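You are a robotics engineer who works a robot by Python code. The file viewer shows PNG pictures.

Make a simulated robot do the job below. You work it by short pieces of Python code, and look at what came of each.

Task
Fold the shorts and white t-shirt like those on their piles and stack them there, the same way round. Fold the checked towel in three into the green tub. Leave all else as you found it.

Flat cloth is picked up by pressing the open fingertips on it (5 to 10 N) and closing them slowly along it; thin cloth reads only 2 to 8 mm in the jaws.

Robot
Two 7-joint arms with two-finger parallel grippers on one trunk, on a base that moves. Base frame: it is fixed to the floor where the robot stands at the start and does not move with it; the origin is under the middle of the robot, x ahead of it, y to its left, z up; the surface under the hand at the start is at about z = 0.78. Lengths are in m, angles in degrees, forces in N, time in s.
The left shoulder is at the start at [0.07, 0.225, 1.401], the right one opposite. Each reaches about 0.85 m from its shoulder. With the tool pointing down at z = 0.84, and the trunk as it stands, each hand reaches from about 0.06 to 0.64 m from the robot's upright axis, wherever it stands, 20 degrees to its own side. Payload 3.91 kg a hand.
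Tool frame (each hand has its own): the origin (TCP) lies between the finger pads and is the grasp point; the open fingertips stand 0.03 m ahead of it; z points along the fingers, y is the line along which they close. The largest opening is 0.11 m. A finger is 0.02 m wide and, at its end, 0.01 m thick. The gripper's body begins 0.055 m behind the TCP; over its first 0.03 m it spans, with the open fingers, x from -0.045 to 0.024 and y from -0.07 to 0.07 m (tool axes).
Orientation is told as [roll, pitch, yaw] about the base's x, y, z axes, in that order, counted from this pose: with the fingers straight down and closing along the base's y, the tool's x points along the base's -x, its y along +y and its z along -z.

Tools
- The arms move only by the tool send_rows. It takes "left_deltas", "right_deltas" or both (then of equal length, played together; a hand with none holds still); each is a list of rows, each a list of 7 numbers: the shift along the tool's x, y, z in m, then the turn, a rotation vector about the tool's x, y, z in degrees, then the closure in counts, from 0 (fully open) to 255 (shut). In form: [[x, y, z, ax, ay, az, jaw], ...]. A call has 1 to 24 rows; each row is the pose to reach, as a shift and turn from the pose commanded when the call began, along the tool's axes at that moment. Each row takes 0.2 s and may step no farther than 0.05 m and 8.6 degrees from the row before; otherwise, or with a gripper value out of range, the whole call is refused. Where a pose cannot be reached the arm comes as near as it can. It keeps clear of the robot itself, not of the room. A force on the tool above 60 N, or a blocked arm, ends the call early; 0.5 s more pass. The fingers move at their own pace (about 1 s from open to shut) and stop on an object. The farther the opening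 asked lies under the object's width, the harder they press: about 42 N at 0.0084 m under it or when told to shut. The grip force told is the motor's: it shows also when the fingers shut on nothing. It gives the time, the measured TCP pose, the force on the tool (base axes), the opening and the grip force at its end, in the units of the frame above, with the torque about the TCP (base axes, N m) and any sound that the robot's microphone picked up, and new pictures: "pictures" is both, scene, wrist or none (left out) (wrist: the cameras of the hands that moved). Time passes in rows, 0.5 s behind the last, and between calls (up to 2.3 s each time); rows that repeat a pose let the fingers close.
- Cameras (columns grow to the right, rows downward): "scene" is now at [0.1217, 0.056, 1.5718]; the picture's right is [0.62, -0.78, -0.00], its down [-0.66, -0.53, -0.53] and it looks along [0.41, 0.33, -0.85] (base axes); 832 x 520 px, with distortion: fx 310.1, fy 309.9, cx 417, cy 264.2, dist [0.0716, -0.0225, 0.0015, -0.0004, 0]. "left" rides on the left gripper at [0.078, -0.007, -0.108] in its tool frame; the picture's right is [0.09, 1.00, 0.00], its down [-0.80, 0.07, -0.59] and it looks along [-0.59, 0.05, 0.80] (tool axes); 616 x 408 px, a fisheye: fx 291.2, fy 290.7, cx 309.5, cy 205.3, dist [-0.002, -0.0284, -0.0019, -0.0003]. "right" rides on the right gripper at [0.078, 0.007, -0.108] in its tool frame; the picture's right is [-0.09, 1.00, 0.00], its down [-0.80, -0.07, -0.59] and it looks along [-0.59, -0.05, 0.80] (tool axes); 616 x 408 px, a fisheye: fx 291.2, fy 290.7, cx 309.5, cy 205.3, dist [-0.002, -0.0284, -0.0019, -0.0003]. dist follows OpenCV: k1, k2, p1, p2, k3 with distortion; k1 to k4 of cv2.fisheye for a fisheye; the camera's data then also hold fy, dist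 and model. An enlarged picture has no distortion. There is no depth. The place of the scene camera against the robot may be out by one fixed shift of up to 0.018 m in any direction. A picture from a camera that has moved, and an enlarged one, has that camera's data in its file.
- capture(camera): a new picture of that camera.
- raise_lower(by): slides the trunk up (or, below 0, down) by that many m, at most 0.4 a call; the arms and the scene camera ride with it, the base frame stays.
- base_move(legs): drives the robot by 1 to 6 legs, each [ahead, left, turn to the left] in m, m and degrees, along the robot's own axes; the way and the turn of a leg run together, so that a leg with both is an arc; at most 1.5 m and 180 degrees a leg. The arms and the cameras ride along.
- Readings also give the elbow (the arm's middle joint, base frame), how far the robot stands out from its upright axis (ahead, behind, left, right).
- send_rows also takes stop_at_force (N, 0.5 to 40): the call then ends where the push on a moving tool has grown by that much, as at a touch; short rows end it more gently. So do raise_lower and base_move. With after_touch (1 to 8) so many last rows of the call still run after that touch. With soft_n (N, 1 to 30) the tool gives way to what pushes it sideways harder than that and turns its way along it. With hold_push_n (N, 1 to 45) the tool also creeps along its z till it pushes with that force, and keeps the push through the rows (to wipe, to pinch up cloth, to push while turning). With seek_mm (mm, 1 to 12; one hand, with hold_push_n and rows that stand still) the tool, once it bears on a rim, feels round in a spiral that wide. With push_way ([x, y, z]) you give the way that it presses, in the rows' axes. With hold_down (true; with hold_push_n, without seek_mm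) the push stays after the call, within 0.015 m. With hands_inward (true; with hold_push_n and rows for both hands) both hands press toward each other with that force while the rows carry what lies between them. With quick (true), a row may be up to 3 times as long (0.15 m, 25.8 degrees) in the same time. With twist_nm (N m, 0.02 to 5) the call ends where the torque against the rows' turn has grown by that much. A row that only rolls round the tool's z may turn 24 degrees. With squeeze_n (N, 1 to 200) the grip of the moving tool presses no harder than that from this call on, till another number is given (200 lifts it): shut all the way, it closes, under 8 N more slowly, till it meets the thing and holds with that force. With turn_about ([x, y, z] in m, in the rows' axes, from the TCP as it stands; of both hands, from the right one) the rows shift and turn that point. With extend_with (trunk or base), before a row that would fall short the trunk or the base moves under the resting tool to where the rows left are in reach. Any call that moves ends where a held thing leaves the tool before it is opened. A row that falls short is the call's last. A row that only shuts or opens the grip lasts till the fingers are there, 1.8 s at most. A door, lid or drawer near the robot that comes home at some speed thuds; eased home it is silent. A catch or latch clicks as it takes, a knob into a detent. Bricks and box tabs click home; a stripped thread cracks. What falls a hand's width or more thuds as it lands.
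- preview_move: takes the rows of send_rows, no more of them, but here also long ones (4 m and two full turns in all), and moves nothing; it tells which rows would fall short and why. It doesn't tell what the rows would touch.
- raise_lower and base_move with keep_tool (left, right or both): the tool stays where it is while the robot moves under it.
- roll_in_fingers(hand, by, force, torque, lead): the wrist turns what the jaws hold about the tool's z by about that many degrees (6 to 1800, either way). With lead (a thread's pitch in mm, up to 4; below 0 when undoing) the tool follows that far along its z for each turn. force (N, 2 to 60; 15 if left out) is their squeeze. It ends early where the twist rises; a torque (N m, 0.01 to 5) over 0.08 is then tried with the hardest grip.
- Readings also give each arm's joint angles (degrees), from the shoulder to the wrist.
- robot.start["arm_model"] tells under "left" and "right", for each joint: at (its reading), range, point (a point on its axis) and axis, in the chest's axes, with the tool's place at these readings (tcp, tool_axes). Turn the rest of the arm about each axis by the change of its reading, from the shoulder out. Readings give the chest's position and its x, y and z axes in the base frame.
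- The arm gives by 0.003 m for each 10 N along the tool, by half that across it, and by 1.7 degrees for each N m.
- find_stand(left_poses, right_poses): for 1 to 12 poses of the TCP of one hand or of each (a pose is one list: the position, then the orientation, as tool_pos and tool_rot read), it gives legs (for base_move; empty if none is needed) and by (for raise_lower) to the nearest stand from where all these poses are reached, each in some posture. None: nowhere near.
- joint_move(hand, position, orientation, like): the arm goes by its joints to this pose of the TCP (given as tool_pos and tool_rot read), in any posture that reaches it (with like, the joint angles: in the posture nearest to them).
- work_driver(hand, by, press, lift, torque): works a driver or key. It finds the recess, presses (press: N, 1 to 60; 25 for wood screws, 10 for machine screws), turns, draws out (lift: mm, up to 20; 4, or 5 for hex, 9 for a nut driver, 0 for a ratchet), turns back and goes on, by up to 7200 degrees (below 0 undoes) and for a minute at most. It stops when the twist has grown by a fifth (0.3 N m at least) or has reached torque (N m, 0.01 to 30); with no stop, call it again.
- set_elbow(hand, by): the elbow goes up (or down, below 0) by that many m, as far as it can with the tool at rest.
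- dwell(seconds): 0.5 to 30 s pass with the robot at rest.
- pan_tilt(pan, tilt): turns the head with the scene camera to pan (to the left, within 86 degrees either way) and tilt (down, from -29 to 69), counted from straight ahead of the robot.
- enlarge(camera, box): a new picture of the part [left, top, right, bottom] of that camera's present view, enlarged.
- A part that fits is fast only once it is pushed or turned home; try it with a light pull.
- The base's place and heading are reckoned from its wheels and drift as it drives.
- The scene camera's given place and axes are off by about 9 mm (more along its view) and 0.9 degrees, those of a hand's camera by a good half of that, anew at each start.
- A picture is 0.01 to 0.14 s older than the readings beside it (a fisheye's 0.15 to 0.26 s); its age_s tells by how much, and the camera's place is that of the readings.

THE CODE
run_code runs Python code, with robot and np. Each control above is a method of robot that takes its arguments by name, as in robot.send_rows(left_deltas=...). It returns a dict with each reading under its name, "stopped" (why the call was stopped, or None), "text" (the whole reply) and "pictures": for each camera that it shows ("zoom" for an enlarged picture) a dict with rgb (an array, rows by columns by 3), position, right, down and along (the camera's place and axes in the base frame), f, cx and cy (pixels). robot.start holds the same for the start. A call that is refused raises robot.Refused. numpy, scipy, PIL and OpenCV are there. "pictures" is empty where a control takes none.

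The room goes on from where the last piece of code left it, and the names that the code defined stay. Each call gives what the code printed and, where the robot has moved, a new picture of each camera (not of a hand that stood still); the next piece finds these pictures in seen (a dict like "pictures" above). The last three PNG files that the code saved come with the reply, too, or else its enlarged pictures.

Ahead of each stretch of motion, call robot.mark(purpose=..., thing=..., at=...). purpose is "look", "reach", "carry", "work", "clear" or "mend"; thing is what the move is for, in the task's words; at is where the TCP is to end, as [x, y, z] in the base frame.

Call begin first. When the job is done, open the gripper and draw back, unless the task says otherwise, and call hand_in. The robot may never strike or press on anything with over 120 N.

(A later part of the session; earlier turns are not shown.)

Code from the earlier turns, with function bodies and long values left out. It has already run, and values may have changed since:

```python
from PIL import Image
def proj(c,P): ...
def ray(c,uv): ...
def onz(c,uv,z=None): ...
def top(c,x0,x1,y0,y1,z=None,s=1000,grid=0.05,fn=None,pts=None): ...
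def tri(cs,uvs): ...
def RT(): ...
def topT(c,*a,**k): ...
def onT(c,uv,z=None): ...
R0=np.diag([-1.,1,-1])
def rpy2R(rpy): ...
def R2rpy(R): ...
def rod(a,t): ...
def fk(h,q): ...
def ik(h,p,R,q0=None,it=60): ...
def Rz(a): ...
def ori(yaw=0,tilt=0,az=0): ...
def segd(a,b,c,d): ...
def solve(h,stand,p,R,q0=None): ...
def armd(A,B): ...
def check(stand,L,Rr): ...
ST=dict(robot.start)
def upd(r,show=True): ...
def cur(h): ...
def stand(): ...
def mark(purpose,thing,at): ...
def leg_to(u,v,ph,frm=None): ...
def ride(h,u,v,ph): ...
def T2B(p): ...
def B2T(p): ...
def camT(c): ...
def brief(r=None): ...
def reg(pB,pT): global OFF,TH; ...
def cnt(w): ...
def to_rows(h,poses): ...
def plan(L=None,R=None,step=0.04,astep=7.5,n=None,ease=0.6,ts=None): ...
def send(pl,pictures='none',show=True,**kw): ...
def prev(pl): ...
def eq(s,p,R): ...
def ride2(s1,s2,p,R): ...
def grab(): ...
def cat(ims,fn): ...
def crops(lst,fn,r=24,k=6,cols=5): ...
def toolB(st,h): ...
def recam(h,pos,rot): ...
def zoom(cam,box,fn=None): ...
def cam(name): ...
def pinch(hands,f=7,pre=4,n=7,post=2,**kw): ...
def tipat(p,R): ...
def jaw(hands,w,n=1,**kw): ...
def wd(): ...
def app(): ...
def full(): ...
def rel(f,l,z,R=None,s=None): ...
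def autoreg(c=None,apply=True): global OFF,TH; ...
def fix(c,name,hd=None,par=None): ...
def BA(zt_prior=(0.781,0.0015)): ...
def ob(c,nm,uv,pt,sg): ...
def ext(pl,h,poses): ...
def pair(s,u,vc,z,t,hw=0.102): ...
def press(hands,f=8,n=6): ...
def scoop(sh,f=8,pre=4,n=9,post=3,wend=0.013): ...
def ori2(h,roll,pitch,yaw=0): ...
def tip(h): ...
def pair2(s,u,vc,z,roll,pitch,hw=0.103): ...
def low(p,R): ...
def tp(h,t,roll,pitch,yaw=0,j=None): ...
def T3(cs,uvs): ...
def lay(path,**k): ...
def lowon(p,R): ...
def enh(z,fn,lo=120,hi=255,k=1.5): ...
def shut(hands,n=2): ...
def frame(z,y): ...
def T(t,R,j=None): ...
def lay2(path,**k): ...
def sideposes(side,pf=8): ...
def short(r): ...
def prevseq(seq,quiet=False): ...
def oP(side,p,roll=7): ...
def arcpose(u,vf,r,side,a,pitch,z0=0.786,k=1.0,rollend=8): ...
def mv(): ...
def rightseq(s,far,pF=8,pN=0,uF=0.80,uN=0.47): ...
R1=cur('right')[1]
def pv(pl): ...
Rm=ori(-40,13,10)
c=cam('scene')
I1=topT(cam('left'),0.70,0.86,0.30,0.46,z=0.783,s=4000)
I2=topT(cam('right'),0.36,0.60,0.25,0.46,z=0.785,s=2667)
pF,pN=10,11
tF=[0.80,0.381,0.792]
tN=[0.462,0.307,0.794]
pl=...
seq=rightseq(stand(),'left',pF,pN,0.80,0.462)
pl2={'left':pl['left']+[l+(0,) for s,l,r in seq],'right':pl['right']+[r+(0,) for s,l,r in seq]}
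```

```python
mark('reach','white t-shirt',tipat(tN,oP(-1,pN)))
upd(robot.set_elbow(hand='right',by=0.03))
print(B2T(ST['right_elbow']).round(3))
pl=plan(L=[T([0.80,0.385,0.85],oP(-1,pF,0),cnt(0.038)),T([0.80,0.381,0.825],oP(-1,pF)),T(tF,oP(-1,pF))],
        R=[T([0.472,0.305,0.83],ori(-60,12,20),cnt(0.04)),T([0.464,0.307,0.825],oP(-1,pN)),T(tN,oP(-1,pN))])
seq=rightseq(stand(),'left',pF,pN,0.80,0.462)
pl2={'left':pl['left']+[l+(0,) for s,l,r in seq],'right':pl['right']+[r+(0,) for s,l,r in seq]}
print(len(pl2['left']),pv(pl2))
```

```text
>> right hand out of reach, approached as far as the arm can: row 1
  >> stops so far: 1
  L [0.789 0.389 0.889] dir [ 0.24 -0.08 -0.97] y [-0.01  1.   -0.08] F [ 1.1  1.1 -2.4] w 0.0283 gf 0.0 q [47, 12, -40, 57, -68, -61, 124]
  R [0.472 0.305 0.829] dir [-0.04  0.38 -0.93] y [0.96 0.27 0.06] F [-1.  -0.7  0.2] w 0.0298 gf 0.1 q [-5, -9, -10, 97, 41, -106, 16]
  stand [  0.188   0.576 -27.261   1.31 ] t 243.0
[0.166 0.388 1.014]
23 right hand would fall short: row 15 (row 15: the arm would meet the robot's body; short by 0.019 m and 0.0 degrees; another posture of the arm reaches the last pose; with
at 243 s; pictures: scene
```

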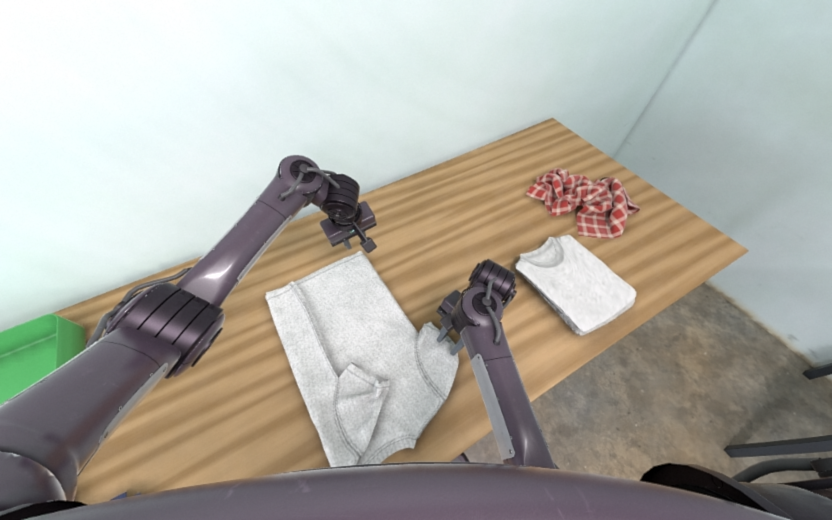

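```python
pl=plan(L=[T([0.80,0.385,0.845],oP(-1,pF,0),cnt(0.038)),T([0.80,0.381,0.815],oP(-1,pF))],
        R=[T([0.478,0.300,0.828],ori(-60,10,20),cnt(0.04)),T([0.466,0.307,0.818],oP(-1,pN))])
t=pv(pl);print(t)
if t.startswith('every'):
    r=send(pl)
    print(B2T(ST['right_elbow']).round(3))
    pl=plan(L=[T(tF,oP(-1,pF))],R=[T(tN,oP(-1,pN))],n=3)
    seq=rightseq(stand(),'left',pF,pN,0.80,0.462)
    pl2={'left':pl['left']+[l+(0,) for s,l,r in seq],'right':pl['right']+[r+(0,) for s,l,r in seq]}
    print(len(pl2['left']),pv(pl2))
```

```text
every row is in reach
  >> left joints allow a turn about the tool's z of: [290.0, -160.0]
  >> right joints allow a turn about the tool's z of: [260.0, -10.0]
  >> stops so far: 1
  L [0.795 0.377 0.844] dir [ 0.17  0.12 -0.98] y [-0.02  0.99  0.12] F [ 2.3  0.1 -1.4] w 0.0384 gf 0.1 q [57, -2, -44, 24, -56, -62, 109]
  R [0.46  0.303 0.847] dir [ 0.19  0.12 -0.97] y [-0.03  0.99  0.12] F [ 0.2 -1.1  2. ] w 0.0409 gf 0.0 q [-21, -8, -9, 115, 8, -87, -31]
  stand [  0.188   0.576 -27.261   1.31 ] t 246.3
[0.09  0.424 1.027]
11 right hand would fall short: row 2, 3 (row 2: the arm would meet the robot's body; short by 0.01 m and 0.0 degrees; another posture of the arm reaches the last pose; with
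at 246 s; pictures: scene, right, left
```

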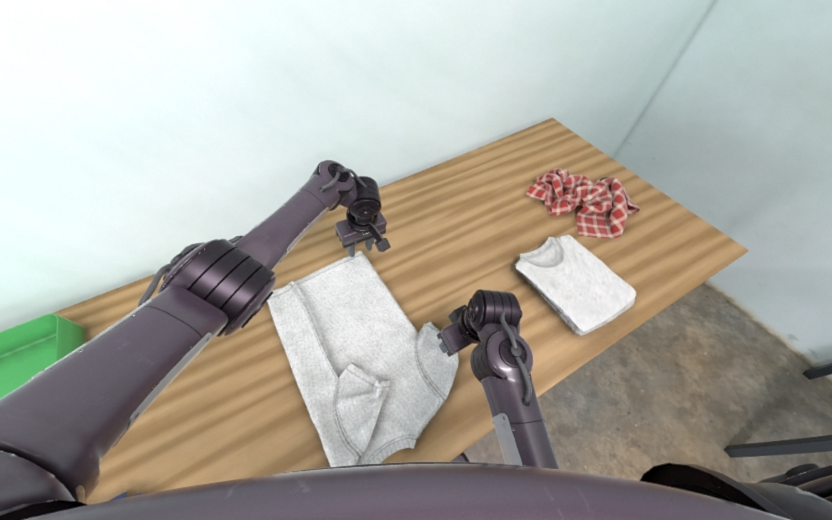

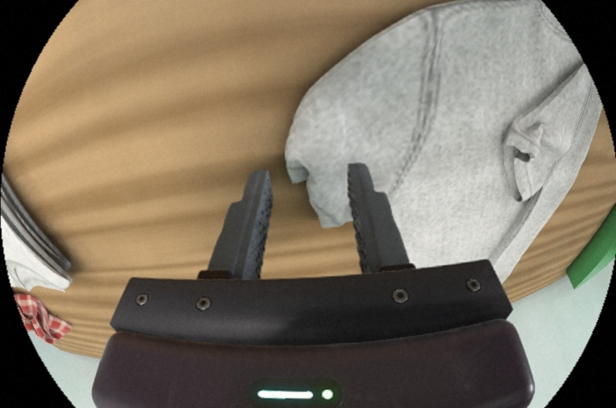

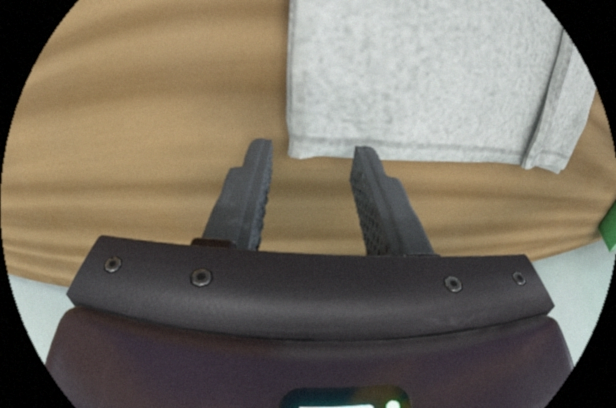

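```python
upd(robot.set_elbow(hand='right',by=0.025))
print(B2T(ST['right_elbow']).round(3))
pl=plan(L=[T(tF,oP(-1,pF))],R=[T(tN,oP(-1,pN))],n=3)
seq=rightseq(stand(),'left',pF,pN,0.80,0.462)
pl2={'left':pl['left']+[l+(0,) for s,l,r in seq],'right':pl['right']+[r+(0,) for s,l,r in seq]}
print(len(pl2['left']),pv(pl2))
I1=topT(cam('left'),0.70,0.86,0.30,0.46,z=0.783,s=4000,pts=[tF]);I2=topT(cam('right'),0.36,0.60,0.25,0.46,z=0.787,s=2667,pts=[tN])
cat([I1,I2],'t.png')
```

```text
>> right hand out of reach, approached as far as the arm can: row 1
  >> stops so far: 1
  L [0.795 0.377 0.844] dir [ 0.17  0.12 -0.98] y [-0.02  0.99  0.12] F [ 2.3  0.2 -1.4] w 0.0384 gf 0.1 q [57, -2, -44, 24, -56, -62, 109]
  R [0.46  0.303 0.847] dir [ 0.19  0.12 -0.97] y [-0.03  0.99  0.12] F [ 0.2 -1.2  2. ] w 0.0409 gf 0.1 q [-21, -8, -9, 115, 8, -87, -31]
  stand [  0.188   0.576 -27.261   1.31 ] t 246.7
[0.09  0.424 1.027]
11 right hand would fall short: row 2, 3 (row 2: the arm would meet the robot's body; short by 0.01 m and 0.0 degrees; another posture of the arm reaches the last pose; with
at 247 s; pictures: scene, t.png
```

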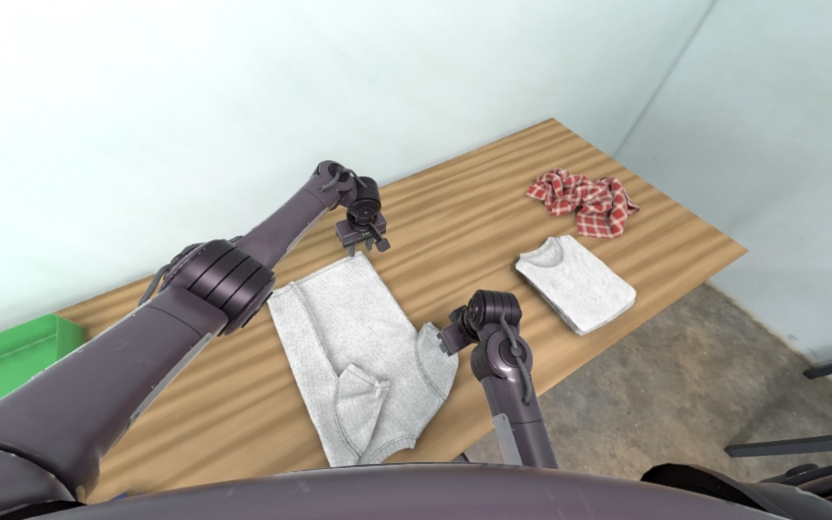

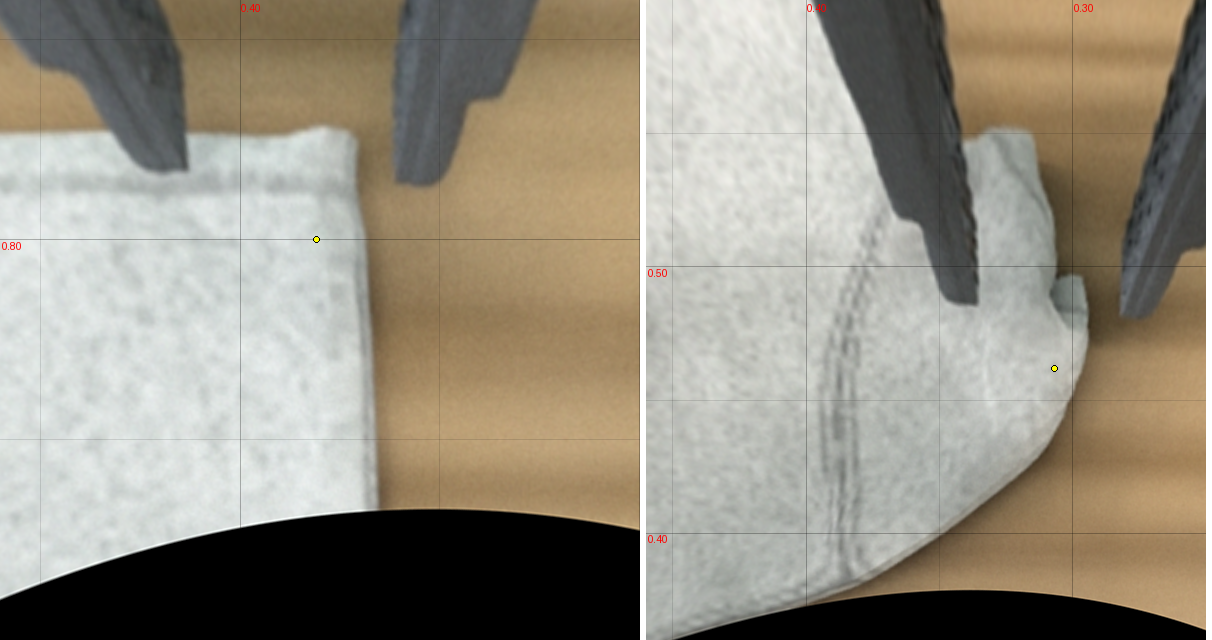

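```python
for p_ in (3,6,8,11,14):
  for u_ in (0.462,0.472):
    t_=[u_,0.307,0.794]
    pl=plan(L=[T(tF,oP(-1,pF))],R=[T(t_,oP(-1,p_))],n=4)
    pl['left']+=[T([0.80,0.381+d,0.783],oP(-1,pF),0) for d in (0,0.012)]
    pl['right']+=[T([u_,0.307+d,0.783],oP(-1,p_),0) for d in (0,0.012)]
    seq=rightseq(stand(),'left',pF,p_,0.80,u_)
    pl2={'left':pl['left']+[l+(0,) for s,l,r in seq],'right':pl['right']+[r+(0,) for s,l,r in seq]}
    print(p_,u_,pv(pl2))
```

```text
3 0.462 right hand would fall short: row 9, 10, 11, 12 (row 9: the arm would meet the robot's body; short by 0.056 m and 2.0 degrees; another posture of the arm reaches the last 
3 0.472 right hand would fall short: row 8, 9, 10, 11, 12 (row 8: the arm would meet the robot's body; short by 0.003 m and 0.0 degrees; another posture of the arm reaches the la
6 0.462 right hand would fall short: row 9 (row 9: the arm would meet the robot's body; short by 0.008 m and 0.0 degrees; another posture of the arm reaches the last pose; with e
6 0.472 right hand would fall short: row 9 (row 9: the arm would meet the robot's body; short by 0.009 m and 0.0 degrees; another posture of the arm reaches the last pose; with e
8 0.462 every row is in reach
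8 0.472 every row is in reach
11 0.462 right hand would fall short: row 2, 3, 4, 5, 6 (row 2: the arm would meet the robot's body; short by 0.006 m and 0.0 degrees; another posture of the arm reaches the last 
11 0.472 right hand would fall short: row 2, 3, 4, 5 (row 2: the arm would meet the robot's body; short by 0.005 m and 0.0 degrees; another posture of the arm reaches the last pos
14 0.462 right hand would fall short: row 1, 2, 3, 4, 5, 6, 7 (row 1: the arm would meet the robot's body; short by 0.003 m and 0.0 degrees; another posture of the arm reaches the
14 0.472 right hand would fall short: row 2, 3, 4, 5, 6, 7 (row 2: the arm would meet the robot's body; short by 0.01 m and 1.0 degrees; another posture of the arm reaches the las
at 247 s; pictures: scene
```

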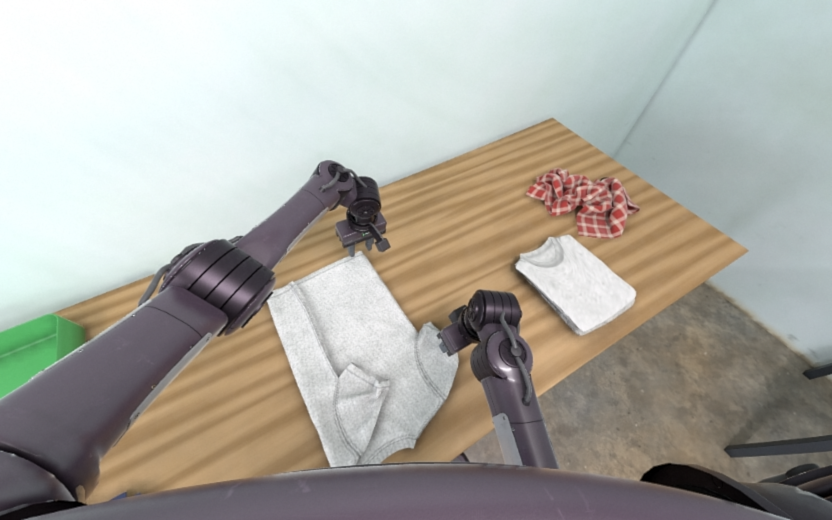

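```python
pN=7.5;tN=[0.467,0.308,0.793]
mark('reach','white t-shirt',tipat(tN,oP(-1,pN)))
pl=plan(L=[T(tF,oP(-1,pF))],R=[T(tN,oP(-1,pN))],n=4)
r=send(pl)
if not r['stopped']:
    r=scoop({'left':[0,0.012,0],'right':[0,0.012,0]},f=7,pre=10,n=7)
    print(tip('left').round(3),tip('right').round(3))
    zl=zoom('left',[150,0,470,212]);zr=zoom('right',[150,30,470,242]);cat([Image.fromarray(zl['rgb']),Image.fromarray(zr['rgb'])],'w.png')
```

```text
>> left joints allow a turn about the tool's z of: [280.0, -160.0]
  >> right joints allow a turn about the tool's z of: [130.0, -220.0]
  >> stops so far: 1
  L [0.795 0.378 0.821] dir [ 0.17  0.13 -0.98] y [-0.02  0.99  0.13] F [ 2.  -0.1 -1.6] w 0.0384 gf 0.0 q [57, -4, -45, 18, -48, -59, 102]
  R [0.463 0.305 0.822] dir [ 0.12  0.12 -0.98] y [-0.01  0.99  0.12] F [ 0.6 -1.4  1.5] w 0.0409 gf 0.1 q [-18, -6, -11, 109, 9, -87, -29]
  stand [  0.188   0.576 -27.261   1.31 ] t 248.6
  >> left joints allow a turn about the tool's z of: [280.0, -160.0]
  >> right joints allow a turn about the tool's z of: [70.0, -270.0]
  >> stops so far: 1
  L [0.797 0.391 0.812] dir [ 0.18  0.12 -0.98] y [-0.02  0.99  0.12] F [ 0.  -1.1  7.6] w 0.0046 gf 7.4 q [56, -2, -46, 21, -48, -58, 103]
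  R [0.464 0.318 0.813] dir [ 0.13  0.12 -0.98] y [-0.02  0.99  0.12] F [-0.6 -0.7  4.9] w 0.0044 gf 7.3 q [-19, -6, -13, 107, 10, -85, -27]
  stand [  0.188   0.576 -27.261   1.31 ] t 257.7
[0.803 0.394 0.783] [0.467 0.322 0.784]
at 258 s; pictures: scene, right, left, w.png
```

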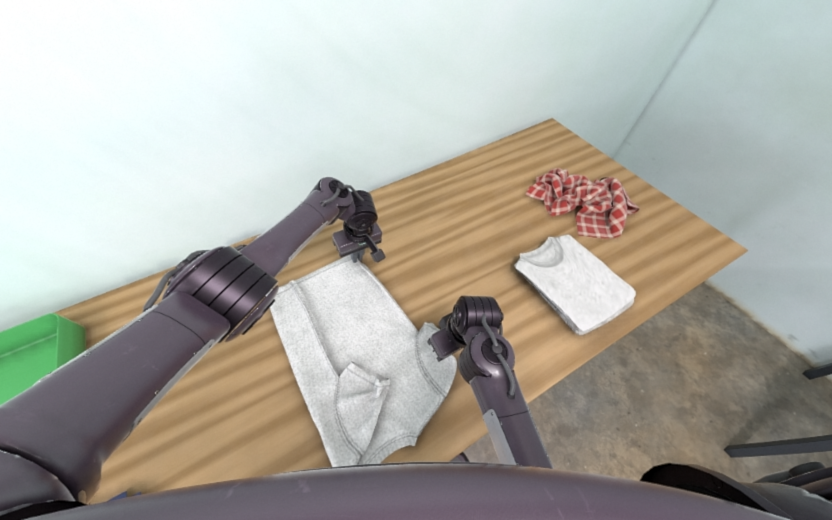

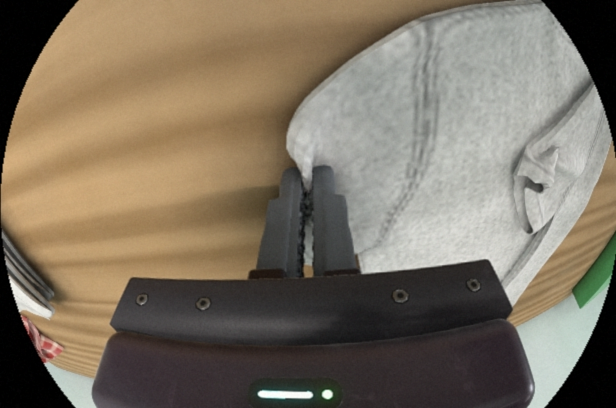

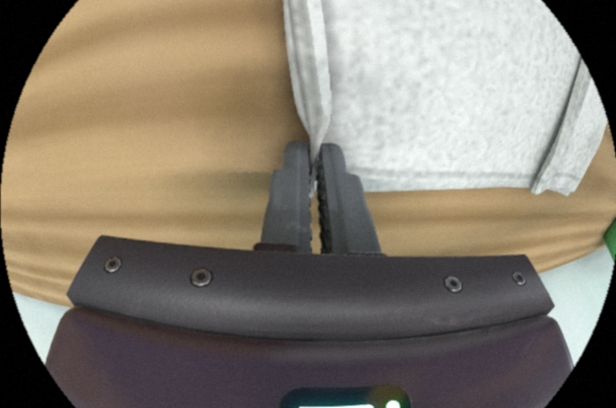

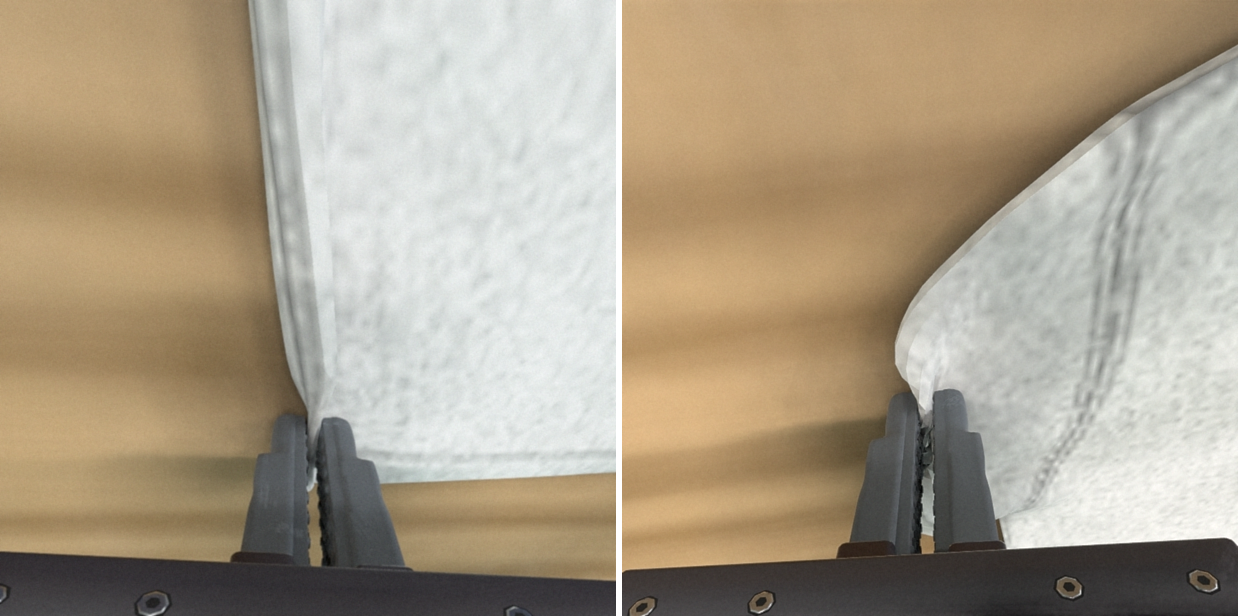

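```python
rF,rN=0.044,0.106
def arcplan(pmid,pend):
    L=[];R=[]
    for a in [25,55,90,125,155,172]:
        pn=np.interp(a,[0,60,120,180],[8,pmid,pmid,pend])
        L.append(arcpose(0.802,0.438,rF,-1,a,pF,z0=0.787+0.006*a/180,k=1.0))
        R.append(arcpose(0.467,0.429,rN,-1,a,pn,z0=0.786+0.006*a/180,k=0.92))
    return plan(L=L,R=R,step=0.028)
for pm,pe in [(8,8),(10,8),(12,10),(14,10)]:
    print(pm,pe,pv(arcplan(pm,pe)))
```

```text
8 8 every row is in reach
10 8 every row is in reach
12 10 every row is in reach
14 10 every row is in reach
at 258 s; pictures: scene
```

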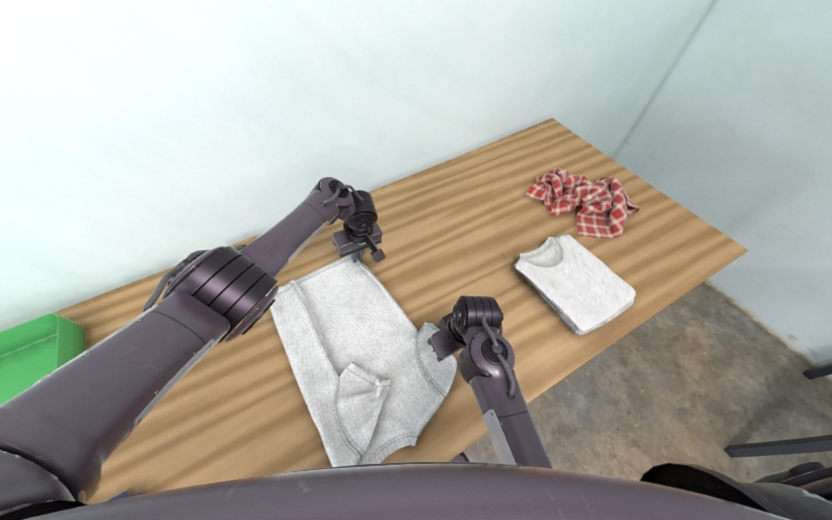

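```python
pl=arcplan(11,10)
mark('work','white t-shirt',pl['right'][-1][0])
r=send(pl)
print(tip('left').round(3),tip('right').round(3))
c=cam('scene');I0=topT(c,0.28,0.90,0.3,0.75,z=0.787,s=1200)
I1=topT(cam('left'),0.62,0.86,0.38,0.66,z=0.785,s=2000);I2=topT(cam('right'),0.30,0.60,0.38,0.66,z=0.787,s=2000)
cat([I0,I1,I2],'t.png')
```

```text
>> left joints allow a turn about the tool's z of: [350.0, -160.0]
  >> right joints allow a turn about the tool's z of: [180.0, -280.0]
  >> stops so far: 1
  L [0.797 0.486 0.824] dir [ 0.17 -0.13 -0.98] y [ 0.02  0.99 -0.13] F [ 2.2  0.  -0.8] w 0.004 gf 5.0 q [37, 24, -37, 62, -62, -50, 112]
  R [0.463 0.537 0.832] dir [ 0.17 -0.13 -0.98] y [ 0.02  0.99 -0.13] F [-1.  -1.1  0.8] w 0.0042 gf 6.1 q [12, 9, -80, 99, 17, -92, 37]
  stand [  0.188   0.576 -27.261   1.31 ] t 261.2
[0.802 0.482 0.795] [0.469 0.533 0.803]
at 261 s; pictures: scene, right, left, t.png
```

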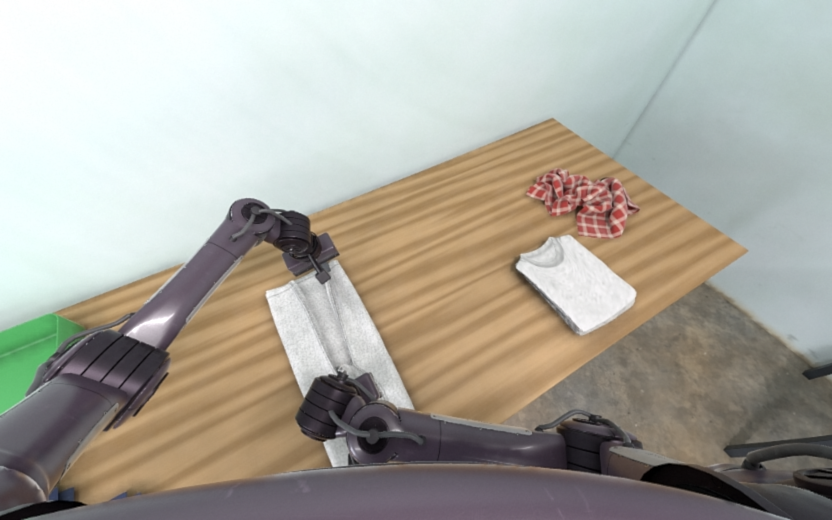

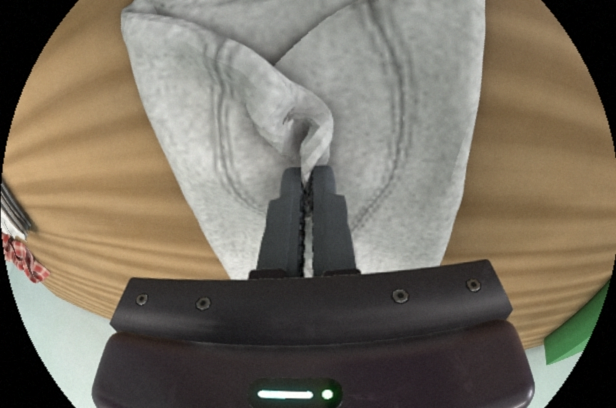

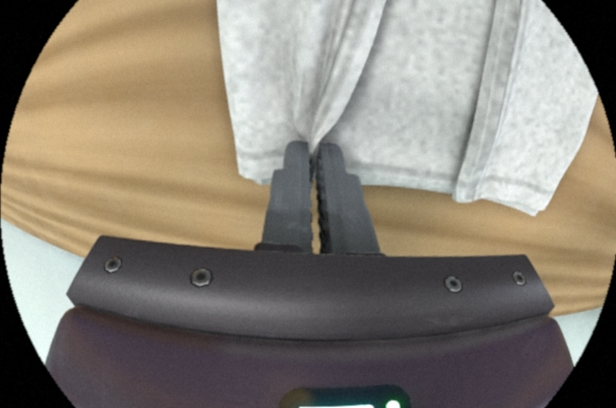

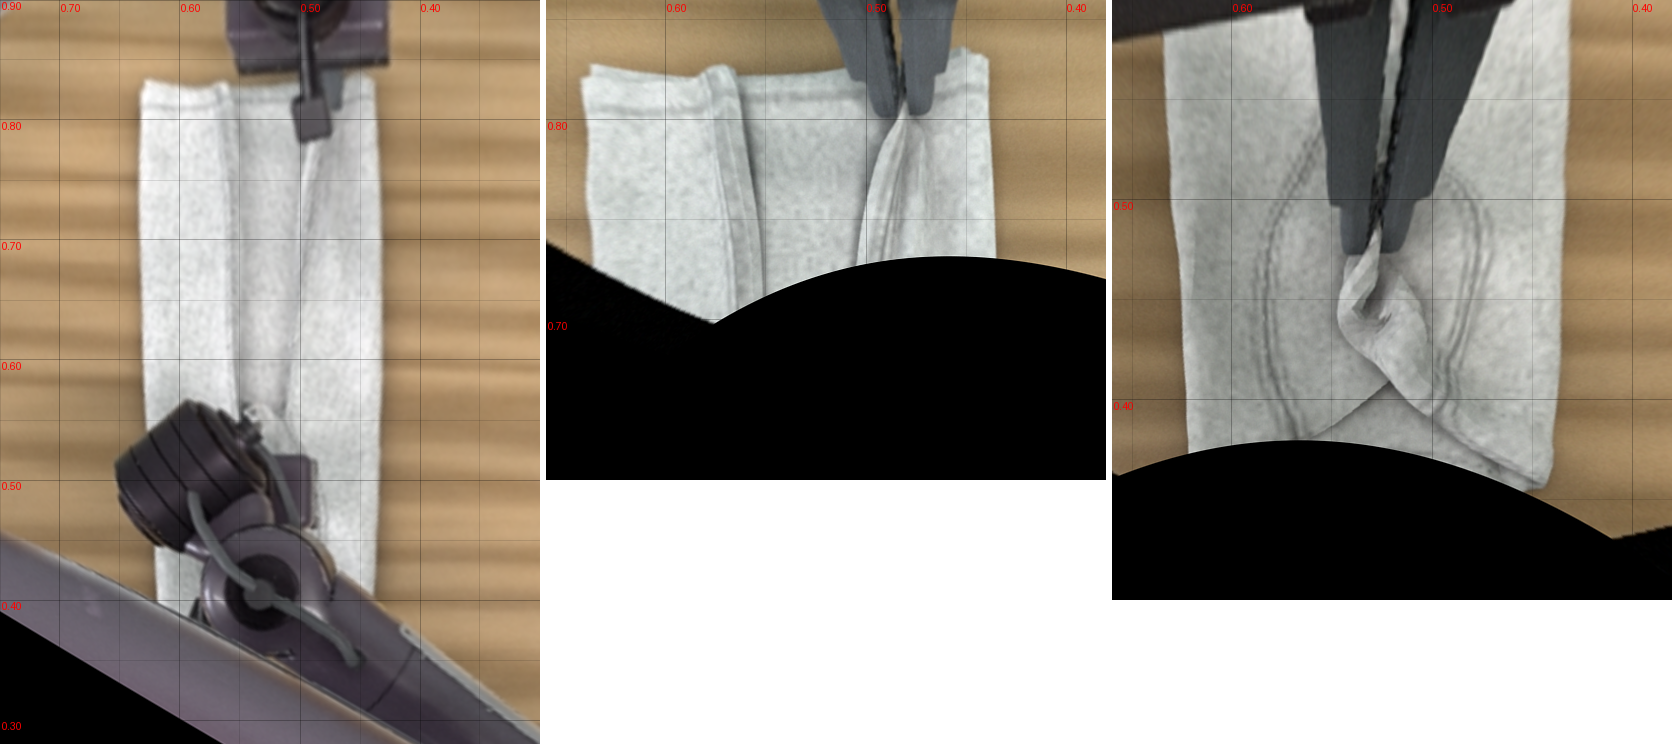

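```python
z=zoom('scene',[505,225,645,345],'ref.png')
def oX(h,pitch,roll=8,yaw=90):
    """closing along u; camera outward; pitch>0 fingers toward far; roll>0 fingers inward"""
    s=1 if h=='left' else -1
    return ori(0,pitch,0)@R0.T@ori(0,roll,-90*s)@R0.T@Rz(-s*yaw)@R0
def crossseq(s,p0=7,p1=10,k=0.7,roll=5,u0=0.378,u1=0.80):
    seq=[]
    for a in [0,25,55,90,125,155,180]:
        u=(u0+u1)/2-(u1-u0)/2*np.cos(np.radians(a));zz=0.785+k*(u1-u0)/2*np.sin(np.radians(a))
        p=np.interp(a,[0,180],[p0,p1])
        seq.append((s,T([u,0.607,zz],oX('left',p,roll))[:2],T([u,0.452,zz],oX('right',p,roll))[:2]))
    return seq
for s in [(0.13,0.53,0,1.31),(0.16,0.53,0,1.33),(0.16,0.53,0,1.37),(0.19,0.53,0,1.35)]:
  for p0,p1 in [(7,15),(0,15)]:
    seq=crossseq(s,p0,p1)
    print(s,p0,p1,prevseq(seq[3:4]+seq[:1]+seq,True)['text'][:420])
```

```text
(0.13, 0.53, 0, 1.31) 7 15 every row is in reach
(0.13, 0.53, 0, 1.31) 0 15 every row is in reach
(0.16, 0.53, 0, 1.33) 7 15 every row is in reach
(0.16, 0.53, 0, 1.33) 0 15 every row is in reach
(0.16, 0.53, 0, 1.37) 7 15 every row is in reach
(0.16, 0.53, 0, 1.37) 0 15 every row is in reach
(0.19, 0.53, 0, 1.35) 7 15 every row is in reach
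(0.19, 0.53, 0, 1.35) 0 15 every row is in reach
at 261 s; pictures: scene, ref.png
```

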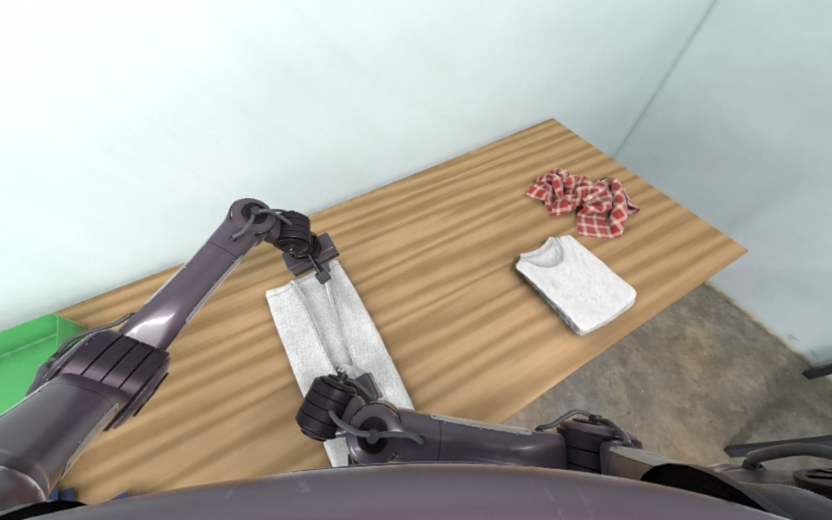

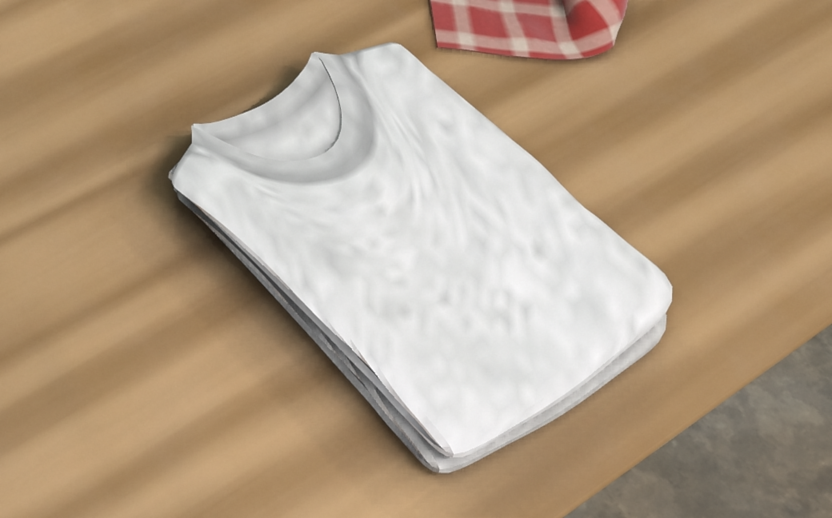

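```python
pl=plan(L=[T([0.802,0.486,0.794],oP(-1,pF,-2),cnt(0.024)),T([0.802,0.505,0.792],oP(-1,pF,3)),T([0.802,0.533,0.792],oP(-1,pF,3)),T([0.79,0.545,0.84],oP(-1,pF,0))],
        R=[T([0.468,0.537,0.802],oP(-1,10,-5),cnt(0.024)),T([0.468,0.556,0.801],oP(-1,10,-3)),T([0.468,0.580,0.800],oP(-1,10,-3)),T([0.468,0.575,0.845],oP(-1,12,-5))],step=0.02)
t=pv(pl);print(t)
if t.startswith('every'):
    mark('clear','white t-shirt',pl['right'][-1][0])
    jaw(['left','right'],0.024)
    pl={h:[(p,R,cnt(0.024)) for p,R,j in v] for h,v in pl.items()}
    r=send(pl)
    I1=topT(cam('left'),0.62,0.86,0.38,0.66,z=0.785,s=2000);I2=topT(cam('right'),0.30,0.60,0.38,0.66,z=0.787,s=2000)
    cat([I1,I2],'t.png')
```

```text
every row is in reach
  >> left joints allow a turn about the tool's z of: [350.0, -210.0]
  >> right joints allow a turn about the tool's z of: [170.0, -210.0]
  >> stops so far: 1
  L [0.785 0.546 0.87 ] dir [ 0.18  0.   -0.98] y [-0.  1.  0.] F [ 2.   1.1 -3.5] w 0.0239 gf 0.0 q [36, 29, -32, 73, -83, -57, 129]
  R [0.462 0.578 0.874] dir [ 0.21 -0.09 -0.97] y [ 0.02  1.   -0.09] F [-1.9 -0.3 -1.9] w 0.0241 gf 0.0 q [15, 4, -85, 102, 18, -97, 41]
  stand [  0.188   0.576 -27.261   1.31 ] t 263.6
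at 264 s; pictures: scene, right, left, t.png
```

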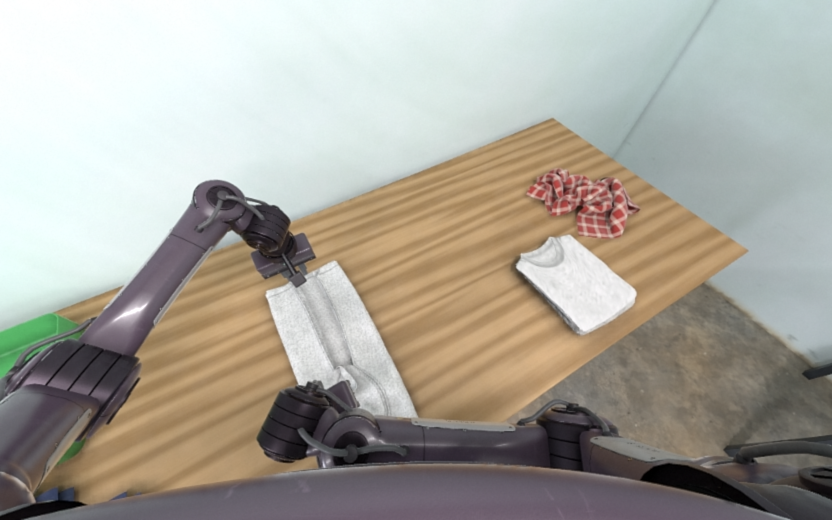

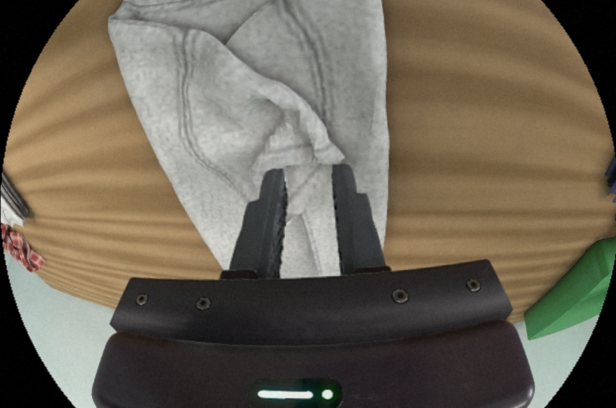

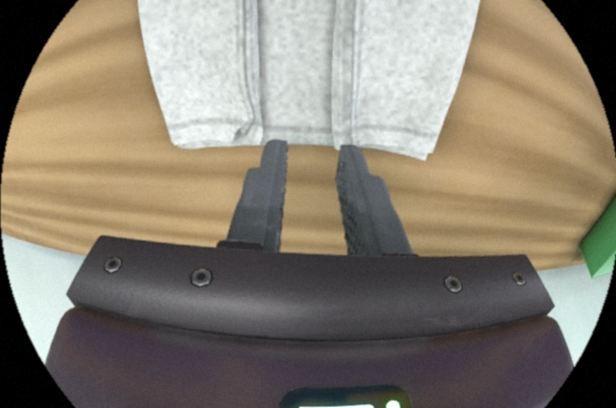

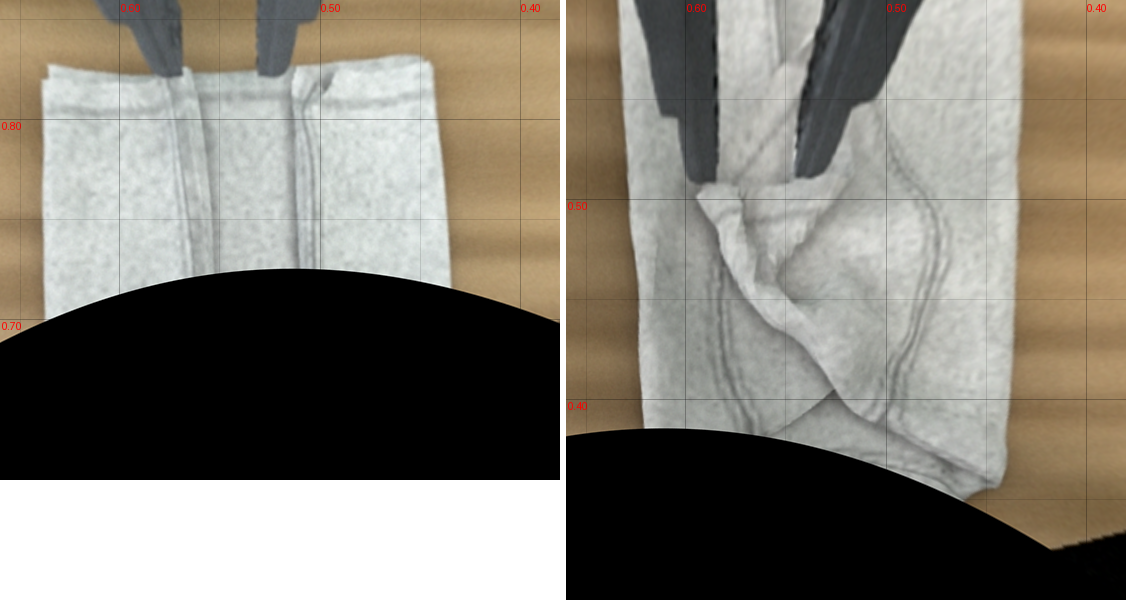

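```python
zr=zoom('right',[180,40,420,240],'r.png')
s3=(0.14,0.53,0,1.31)
hL=T([0.385,0.61,0.86],oX('left',7,5))[:2];hR=T([0.385,0.45,0.86],oX('right',7,5))[:2]
eL=eq(s3,*hL);eR=eq(s3,*hR);print(eL[0].round(3),eR[0].round(3))
pl=plan(L=[eL+(cnt(0.04),)],R=[eR+(cnt(0.04),)])
print(pv(pl));print(min(np.linalg.norm(a[0]-b[0]) for a,b in zip(pl['left'],pl['right'])),len(pl['left']))
```

```text
[0.44  0.539 0.889] [0.364 0.392 0.889]
every row is in reach
0.16346304242178508 19
at 264 s; pictures: scene, r.png
```

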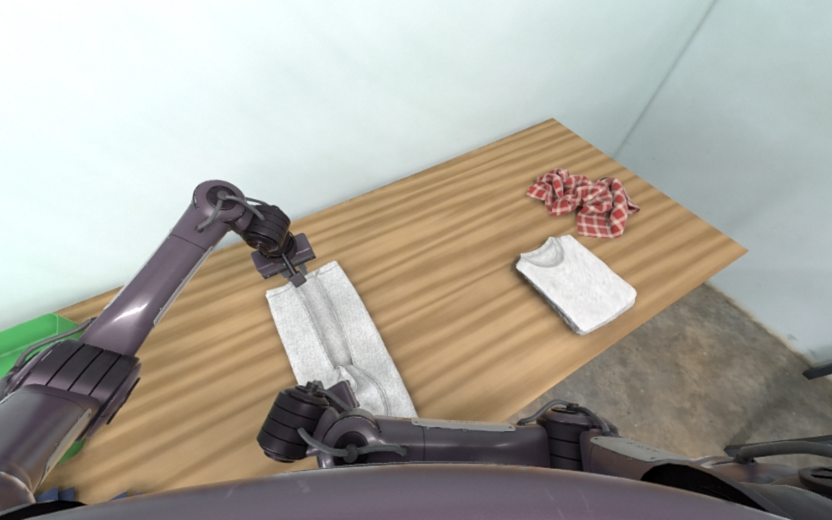

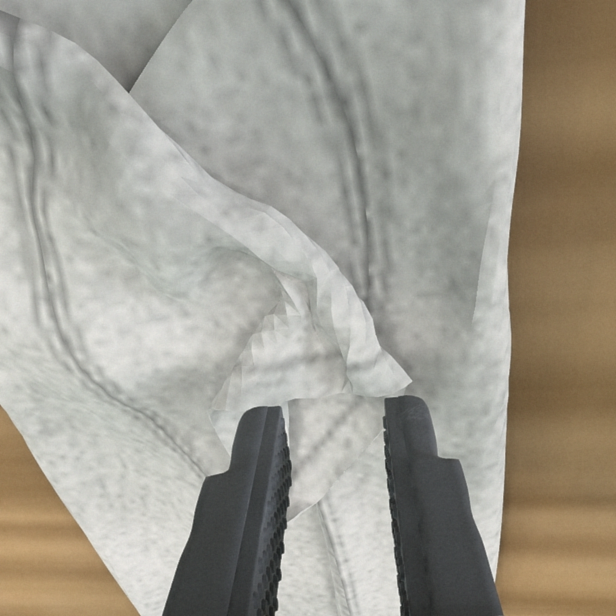

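```python
hL=T([0.385,0.625,0.86],oX('left',7,5))[:2];hR=T([0.385,0.435,0.86],oX('right',7,5))[:2]
eL=eq(s3,*hL);eR=eq(s3,*hR)
pl=plan(L=[eL+(cnt(0.04),)],R=[eR+(cnt(0.04),)],ease=0.4)
t=pv(pl);print(t)
if t.startswith('every'):
    mark('reach','white t-shirt',hR[0])
    r=send(pl)
    if not r['stopped']:
        upd(robot.base_move(legs=[leg_to(*s3[:3])]))
        autoreg()
        c=cam('scene');I0=topT(c,0.28,0.90,0.3,0.75,z=0.787,s=1200)
        I1=topT(cam('left'),0.30,0.60,0.38,0.68,z=0.785,s=2000);I2=topT(cam('right'),0.30,0.60,0.38,0.68,z=0.785,s=2000)
        cat([I0,I1,I2],'t.png')
```

```text
every row is in reach
  >> left joints allow a turn about the tool's z of: [280.0, -90.0]
  >> right joints allow a turn about the tool's z of: [270.0, -160.0]
  >> stops so far: 1
  L [0.447 0.552 0.891] dir [ 0.06 -0.13 -0.99] y [ 0.88 -0.46  0.11] F [ 1.  -0.8  0.5] w 0.0409 gf 0.0 q [61, 40, -103, 132, -74, -44, 86]
  R [0.357 0.378 0.889] dir [ 0.15  0.02 -0.99] y [-0.88  0.46 -0.12] F [-0.   0.8  2.3] w 0.0382 gf 0.1 q [-35, 22, -28, 135, -6, -86, -48]
  stand [  0.188   0.576 -27.361   1.31 ] t 268.1
  >> stops so far: 1
  L [0.381 0.629 0.891] dir [ 0.11 -0.09 -0.99] y [0.99 0.01 0.11] F [ 1.3  0.5 -1.5] w 0.0409 gf 0.1 q [61, 40, -103, 132, -74, -44, 86]
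  R [0.382 0.432 0.888] dir [ 0.12  0.09 -0.99] y [-0.99 -0.   -0.12] F [ 0.  -1.1  1.5] w 0.0382 gf 0.1 q [-35, 22, -28, 135, -6, -86, -48]
  stand [0.141 0.528 0.339 1.31 ] t 270.0
edge pts 275 v range -0.37 1.0 angle 0.99 u at robot 1.0269
stand [ 0.146  0.528 -0.654  1.31 ]
at 270 s; pictures: scene, right, left, t.png
```

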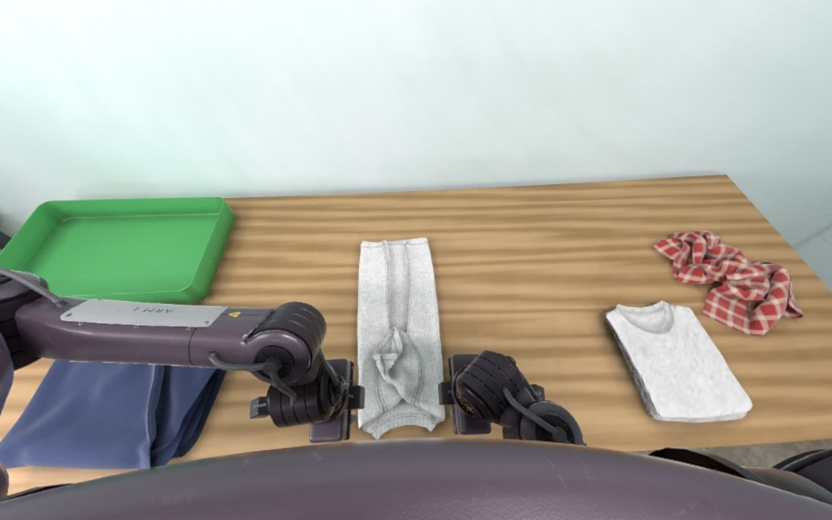

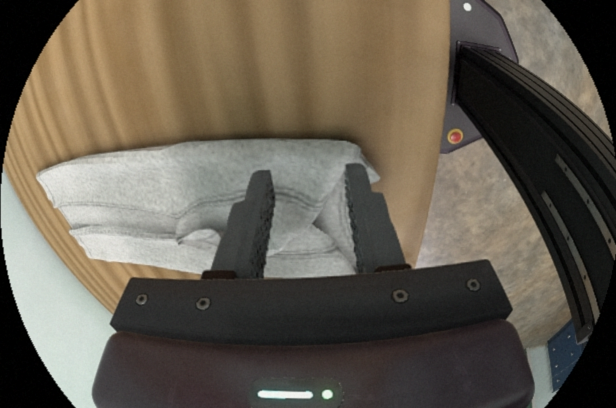

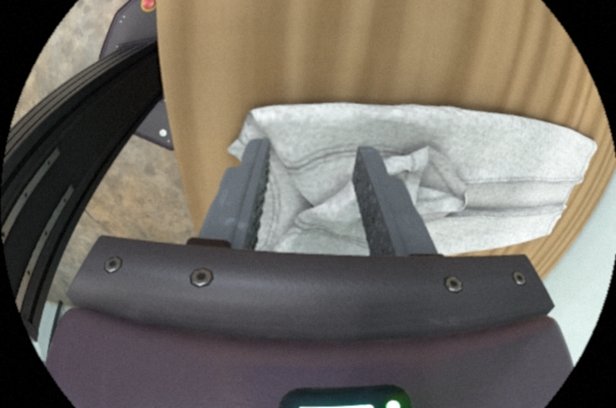

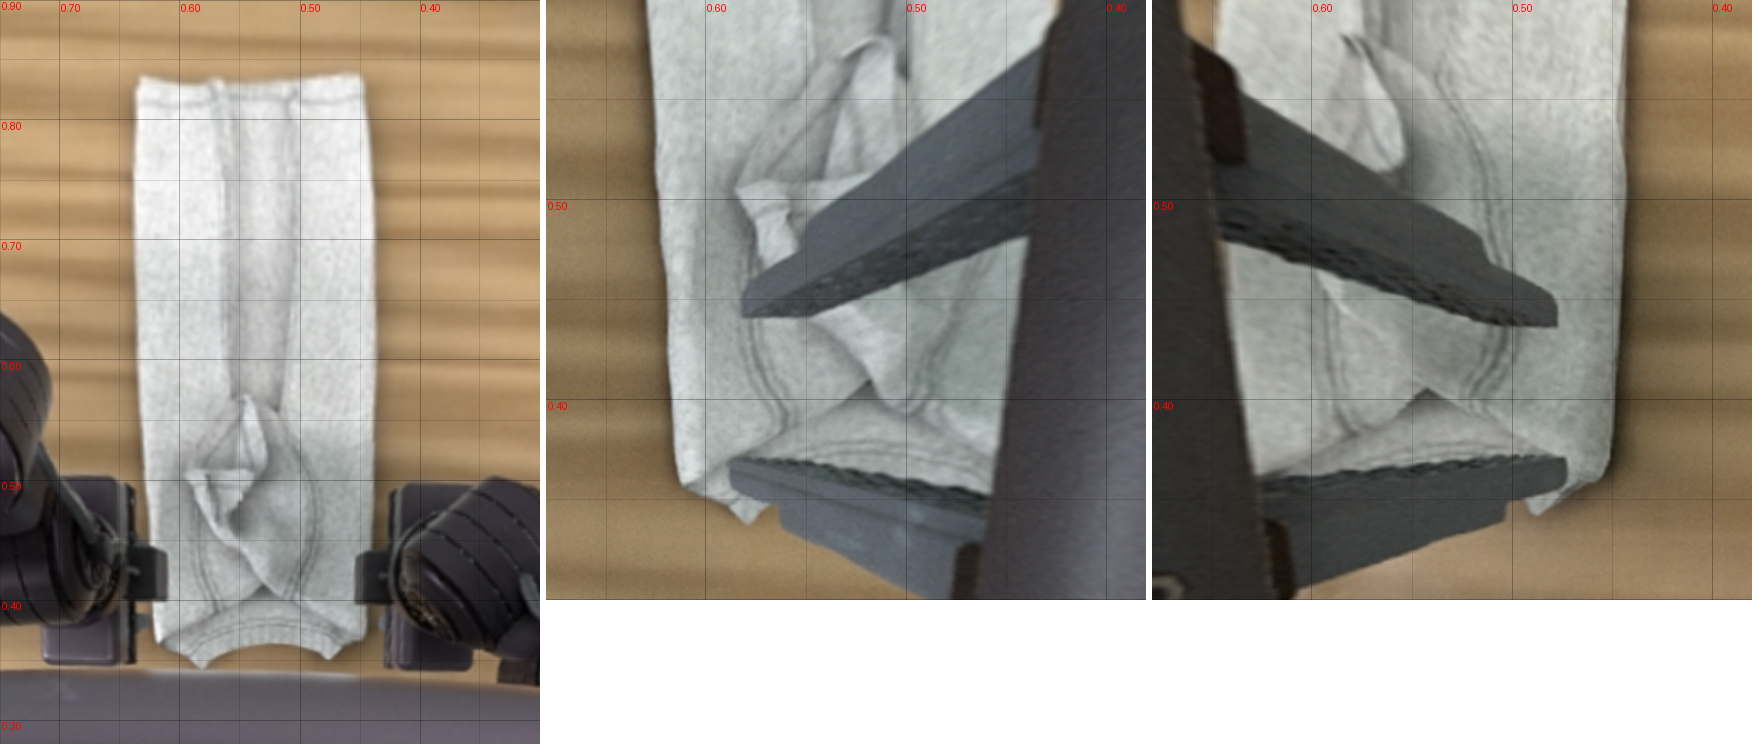

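```python
zs=zoom('scene',[350,310,450,410]);zl=zoom('left',[340,110,500,270]);zr=zoom('right',[130,150,290,310])
cat([Image.fromarray(z['rgb']) for z in (zs,zl,zr)],'w.png');print([z['rgb'].shape for z in (zs,zl,zr)])
```

```text
[(518, 832, 3), (616, 616, 3), (616, 616, 3)]
at 270 s; pictures: none, as the robot has not moved
```

View w.png

```text
The path w.png is not an absolute path, it should start with `/`. Maybe you meant /w.png?
```

```python
import os;print(os.getcwd())
cat([Image.fromarray(z['rgb']) for z in (zs,zl,zr)],'w2.png')
```

```text
/workdir/runs/start0
at 270 s; pictures: none, as the robot has not moved
```

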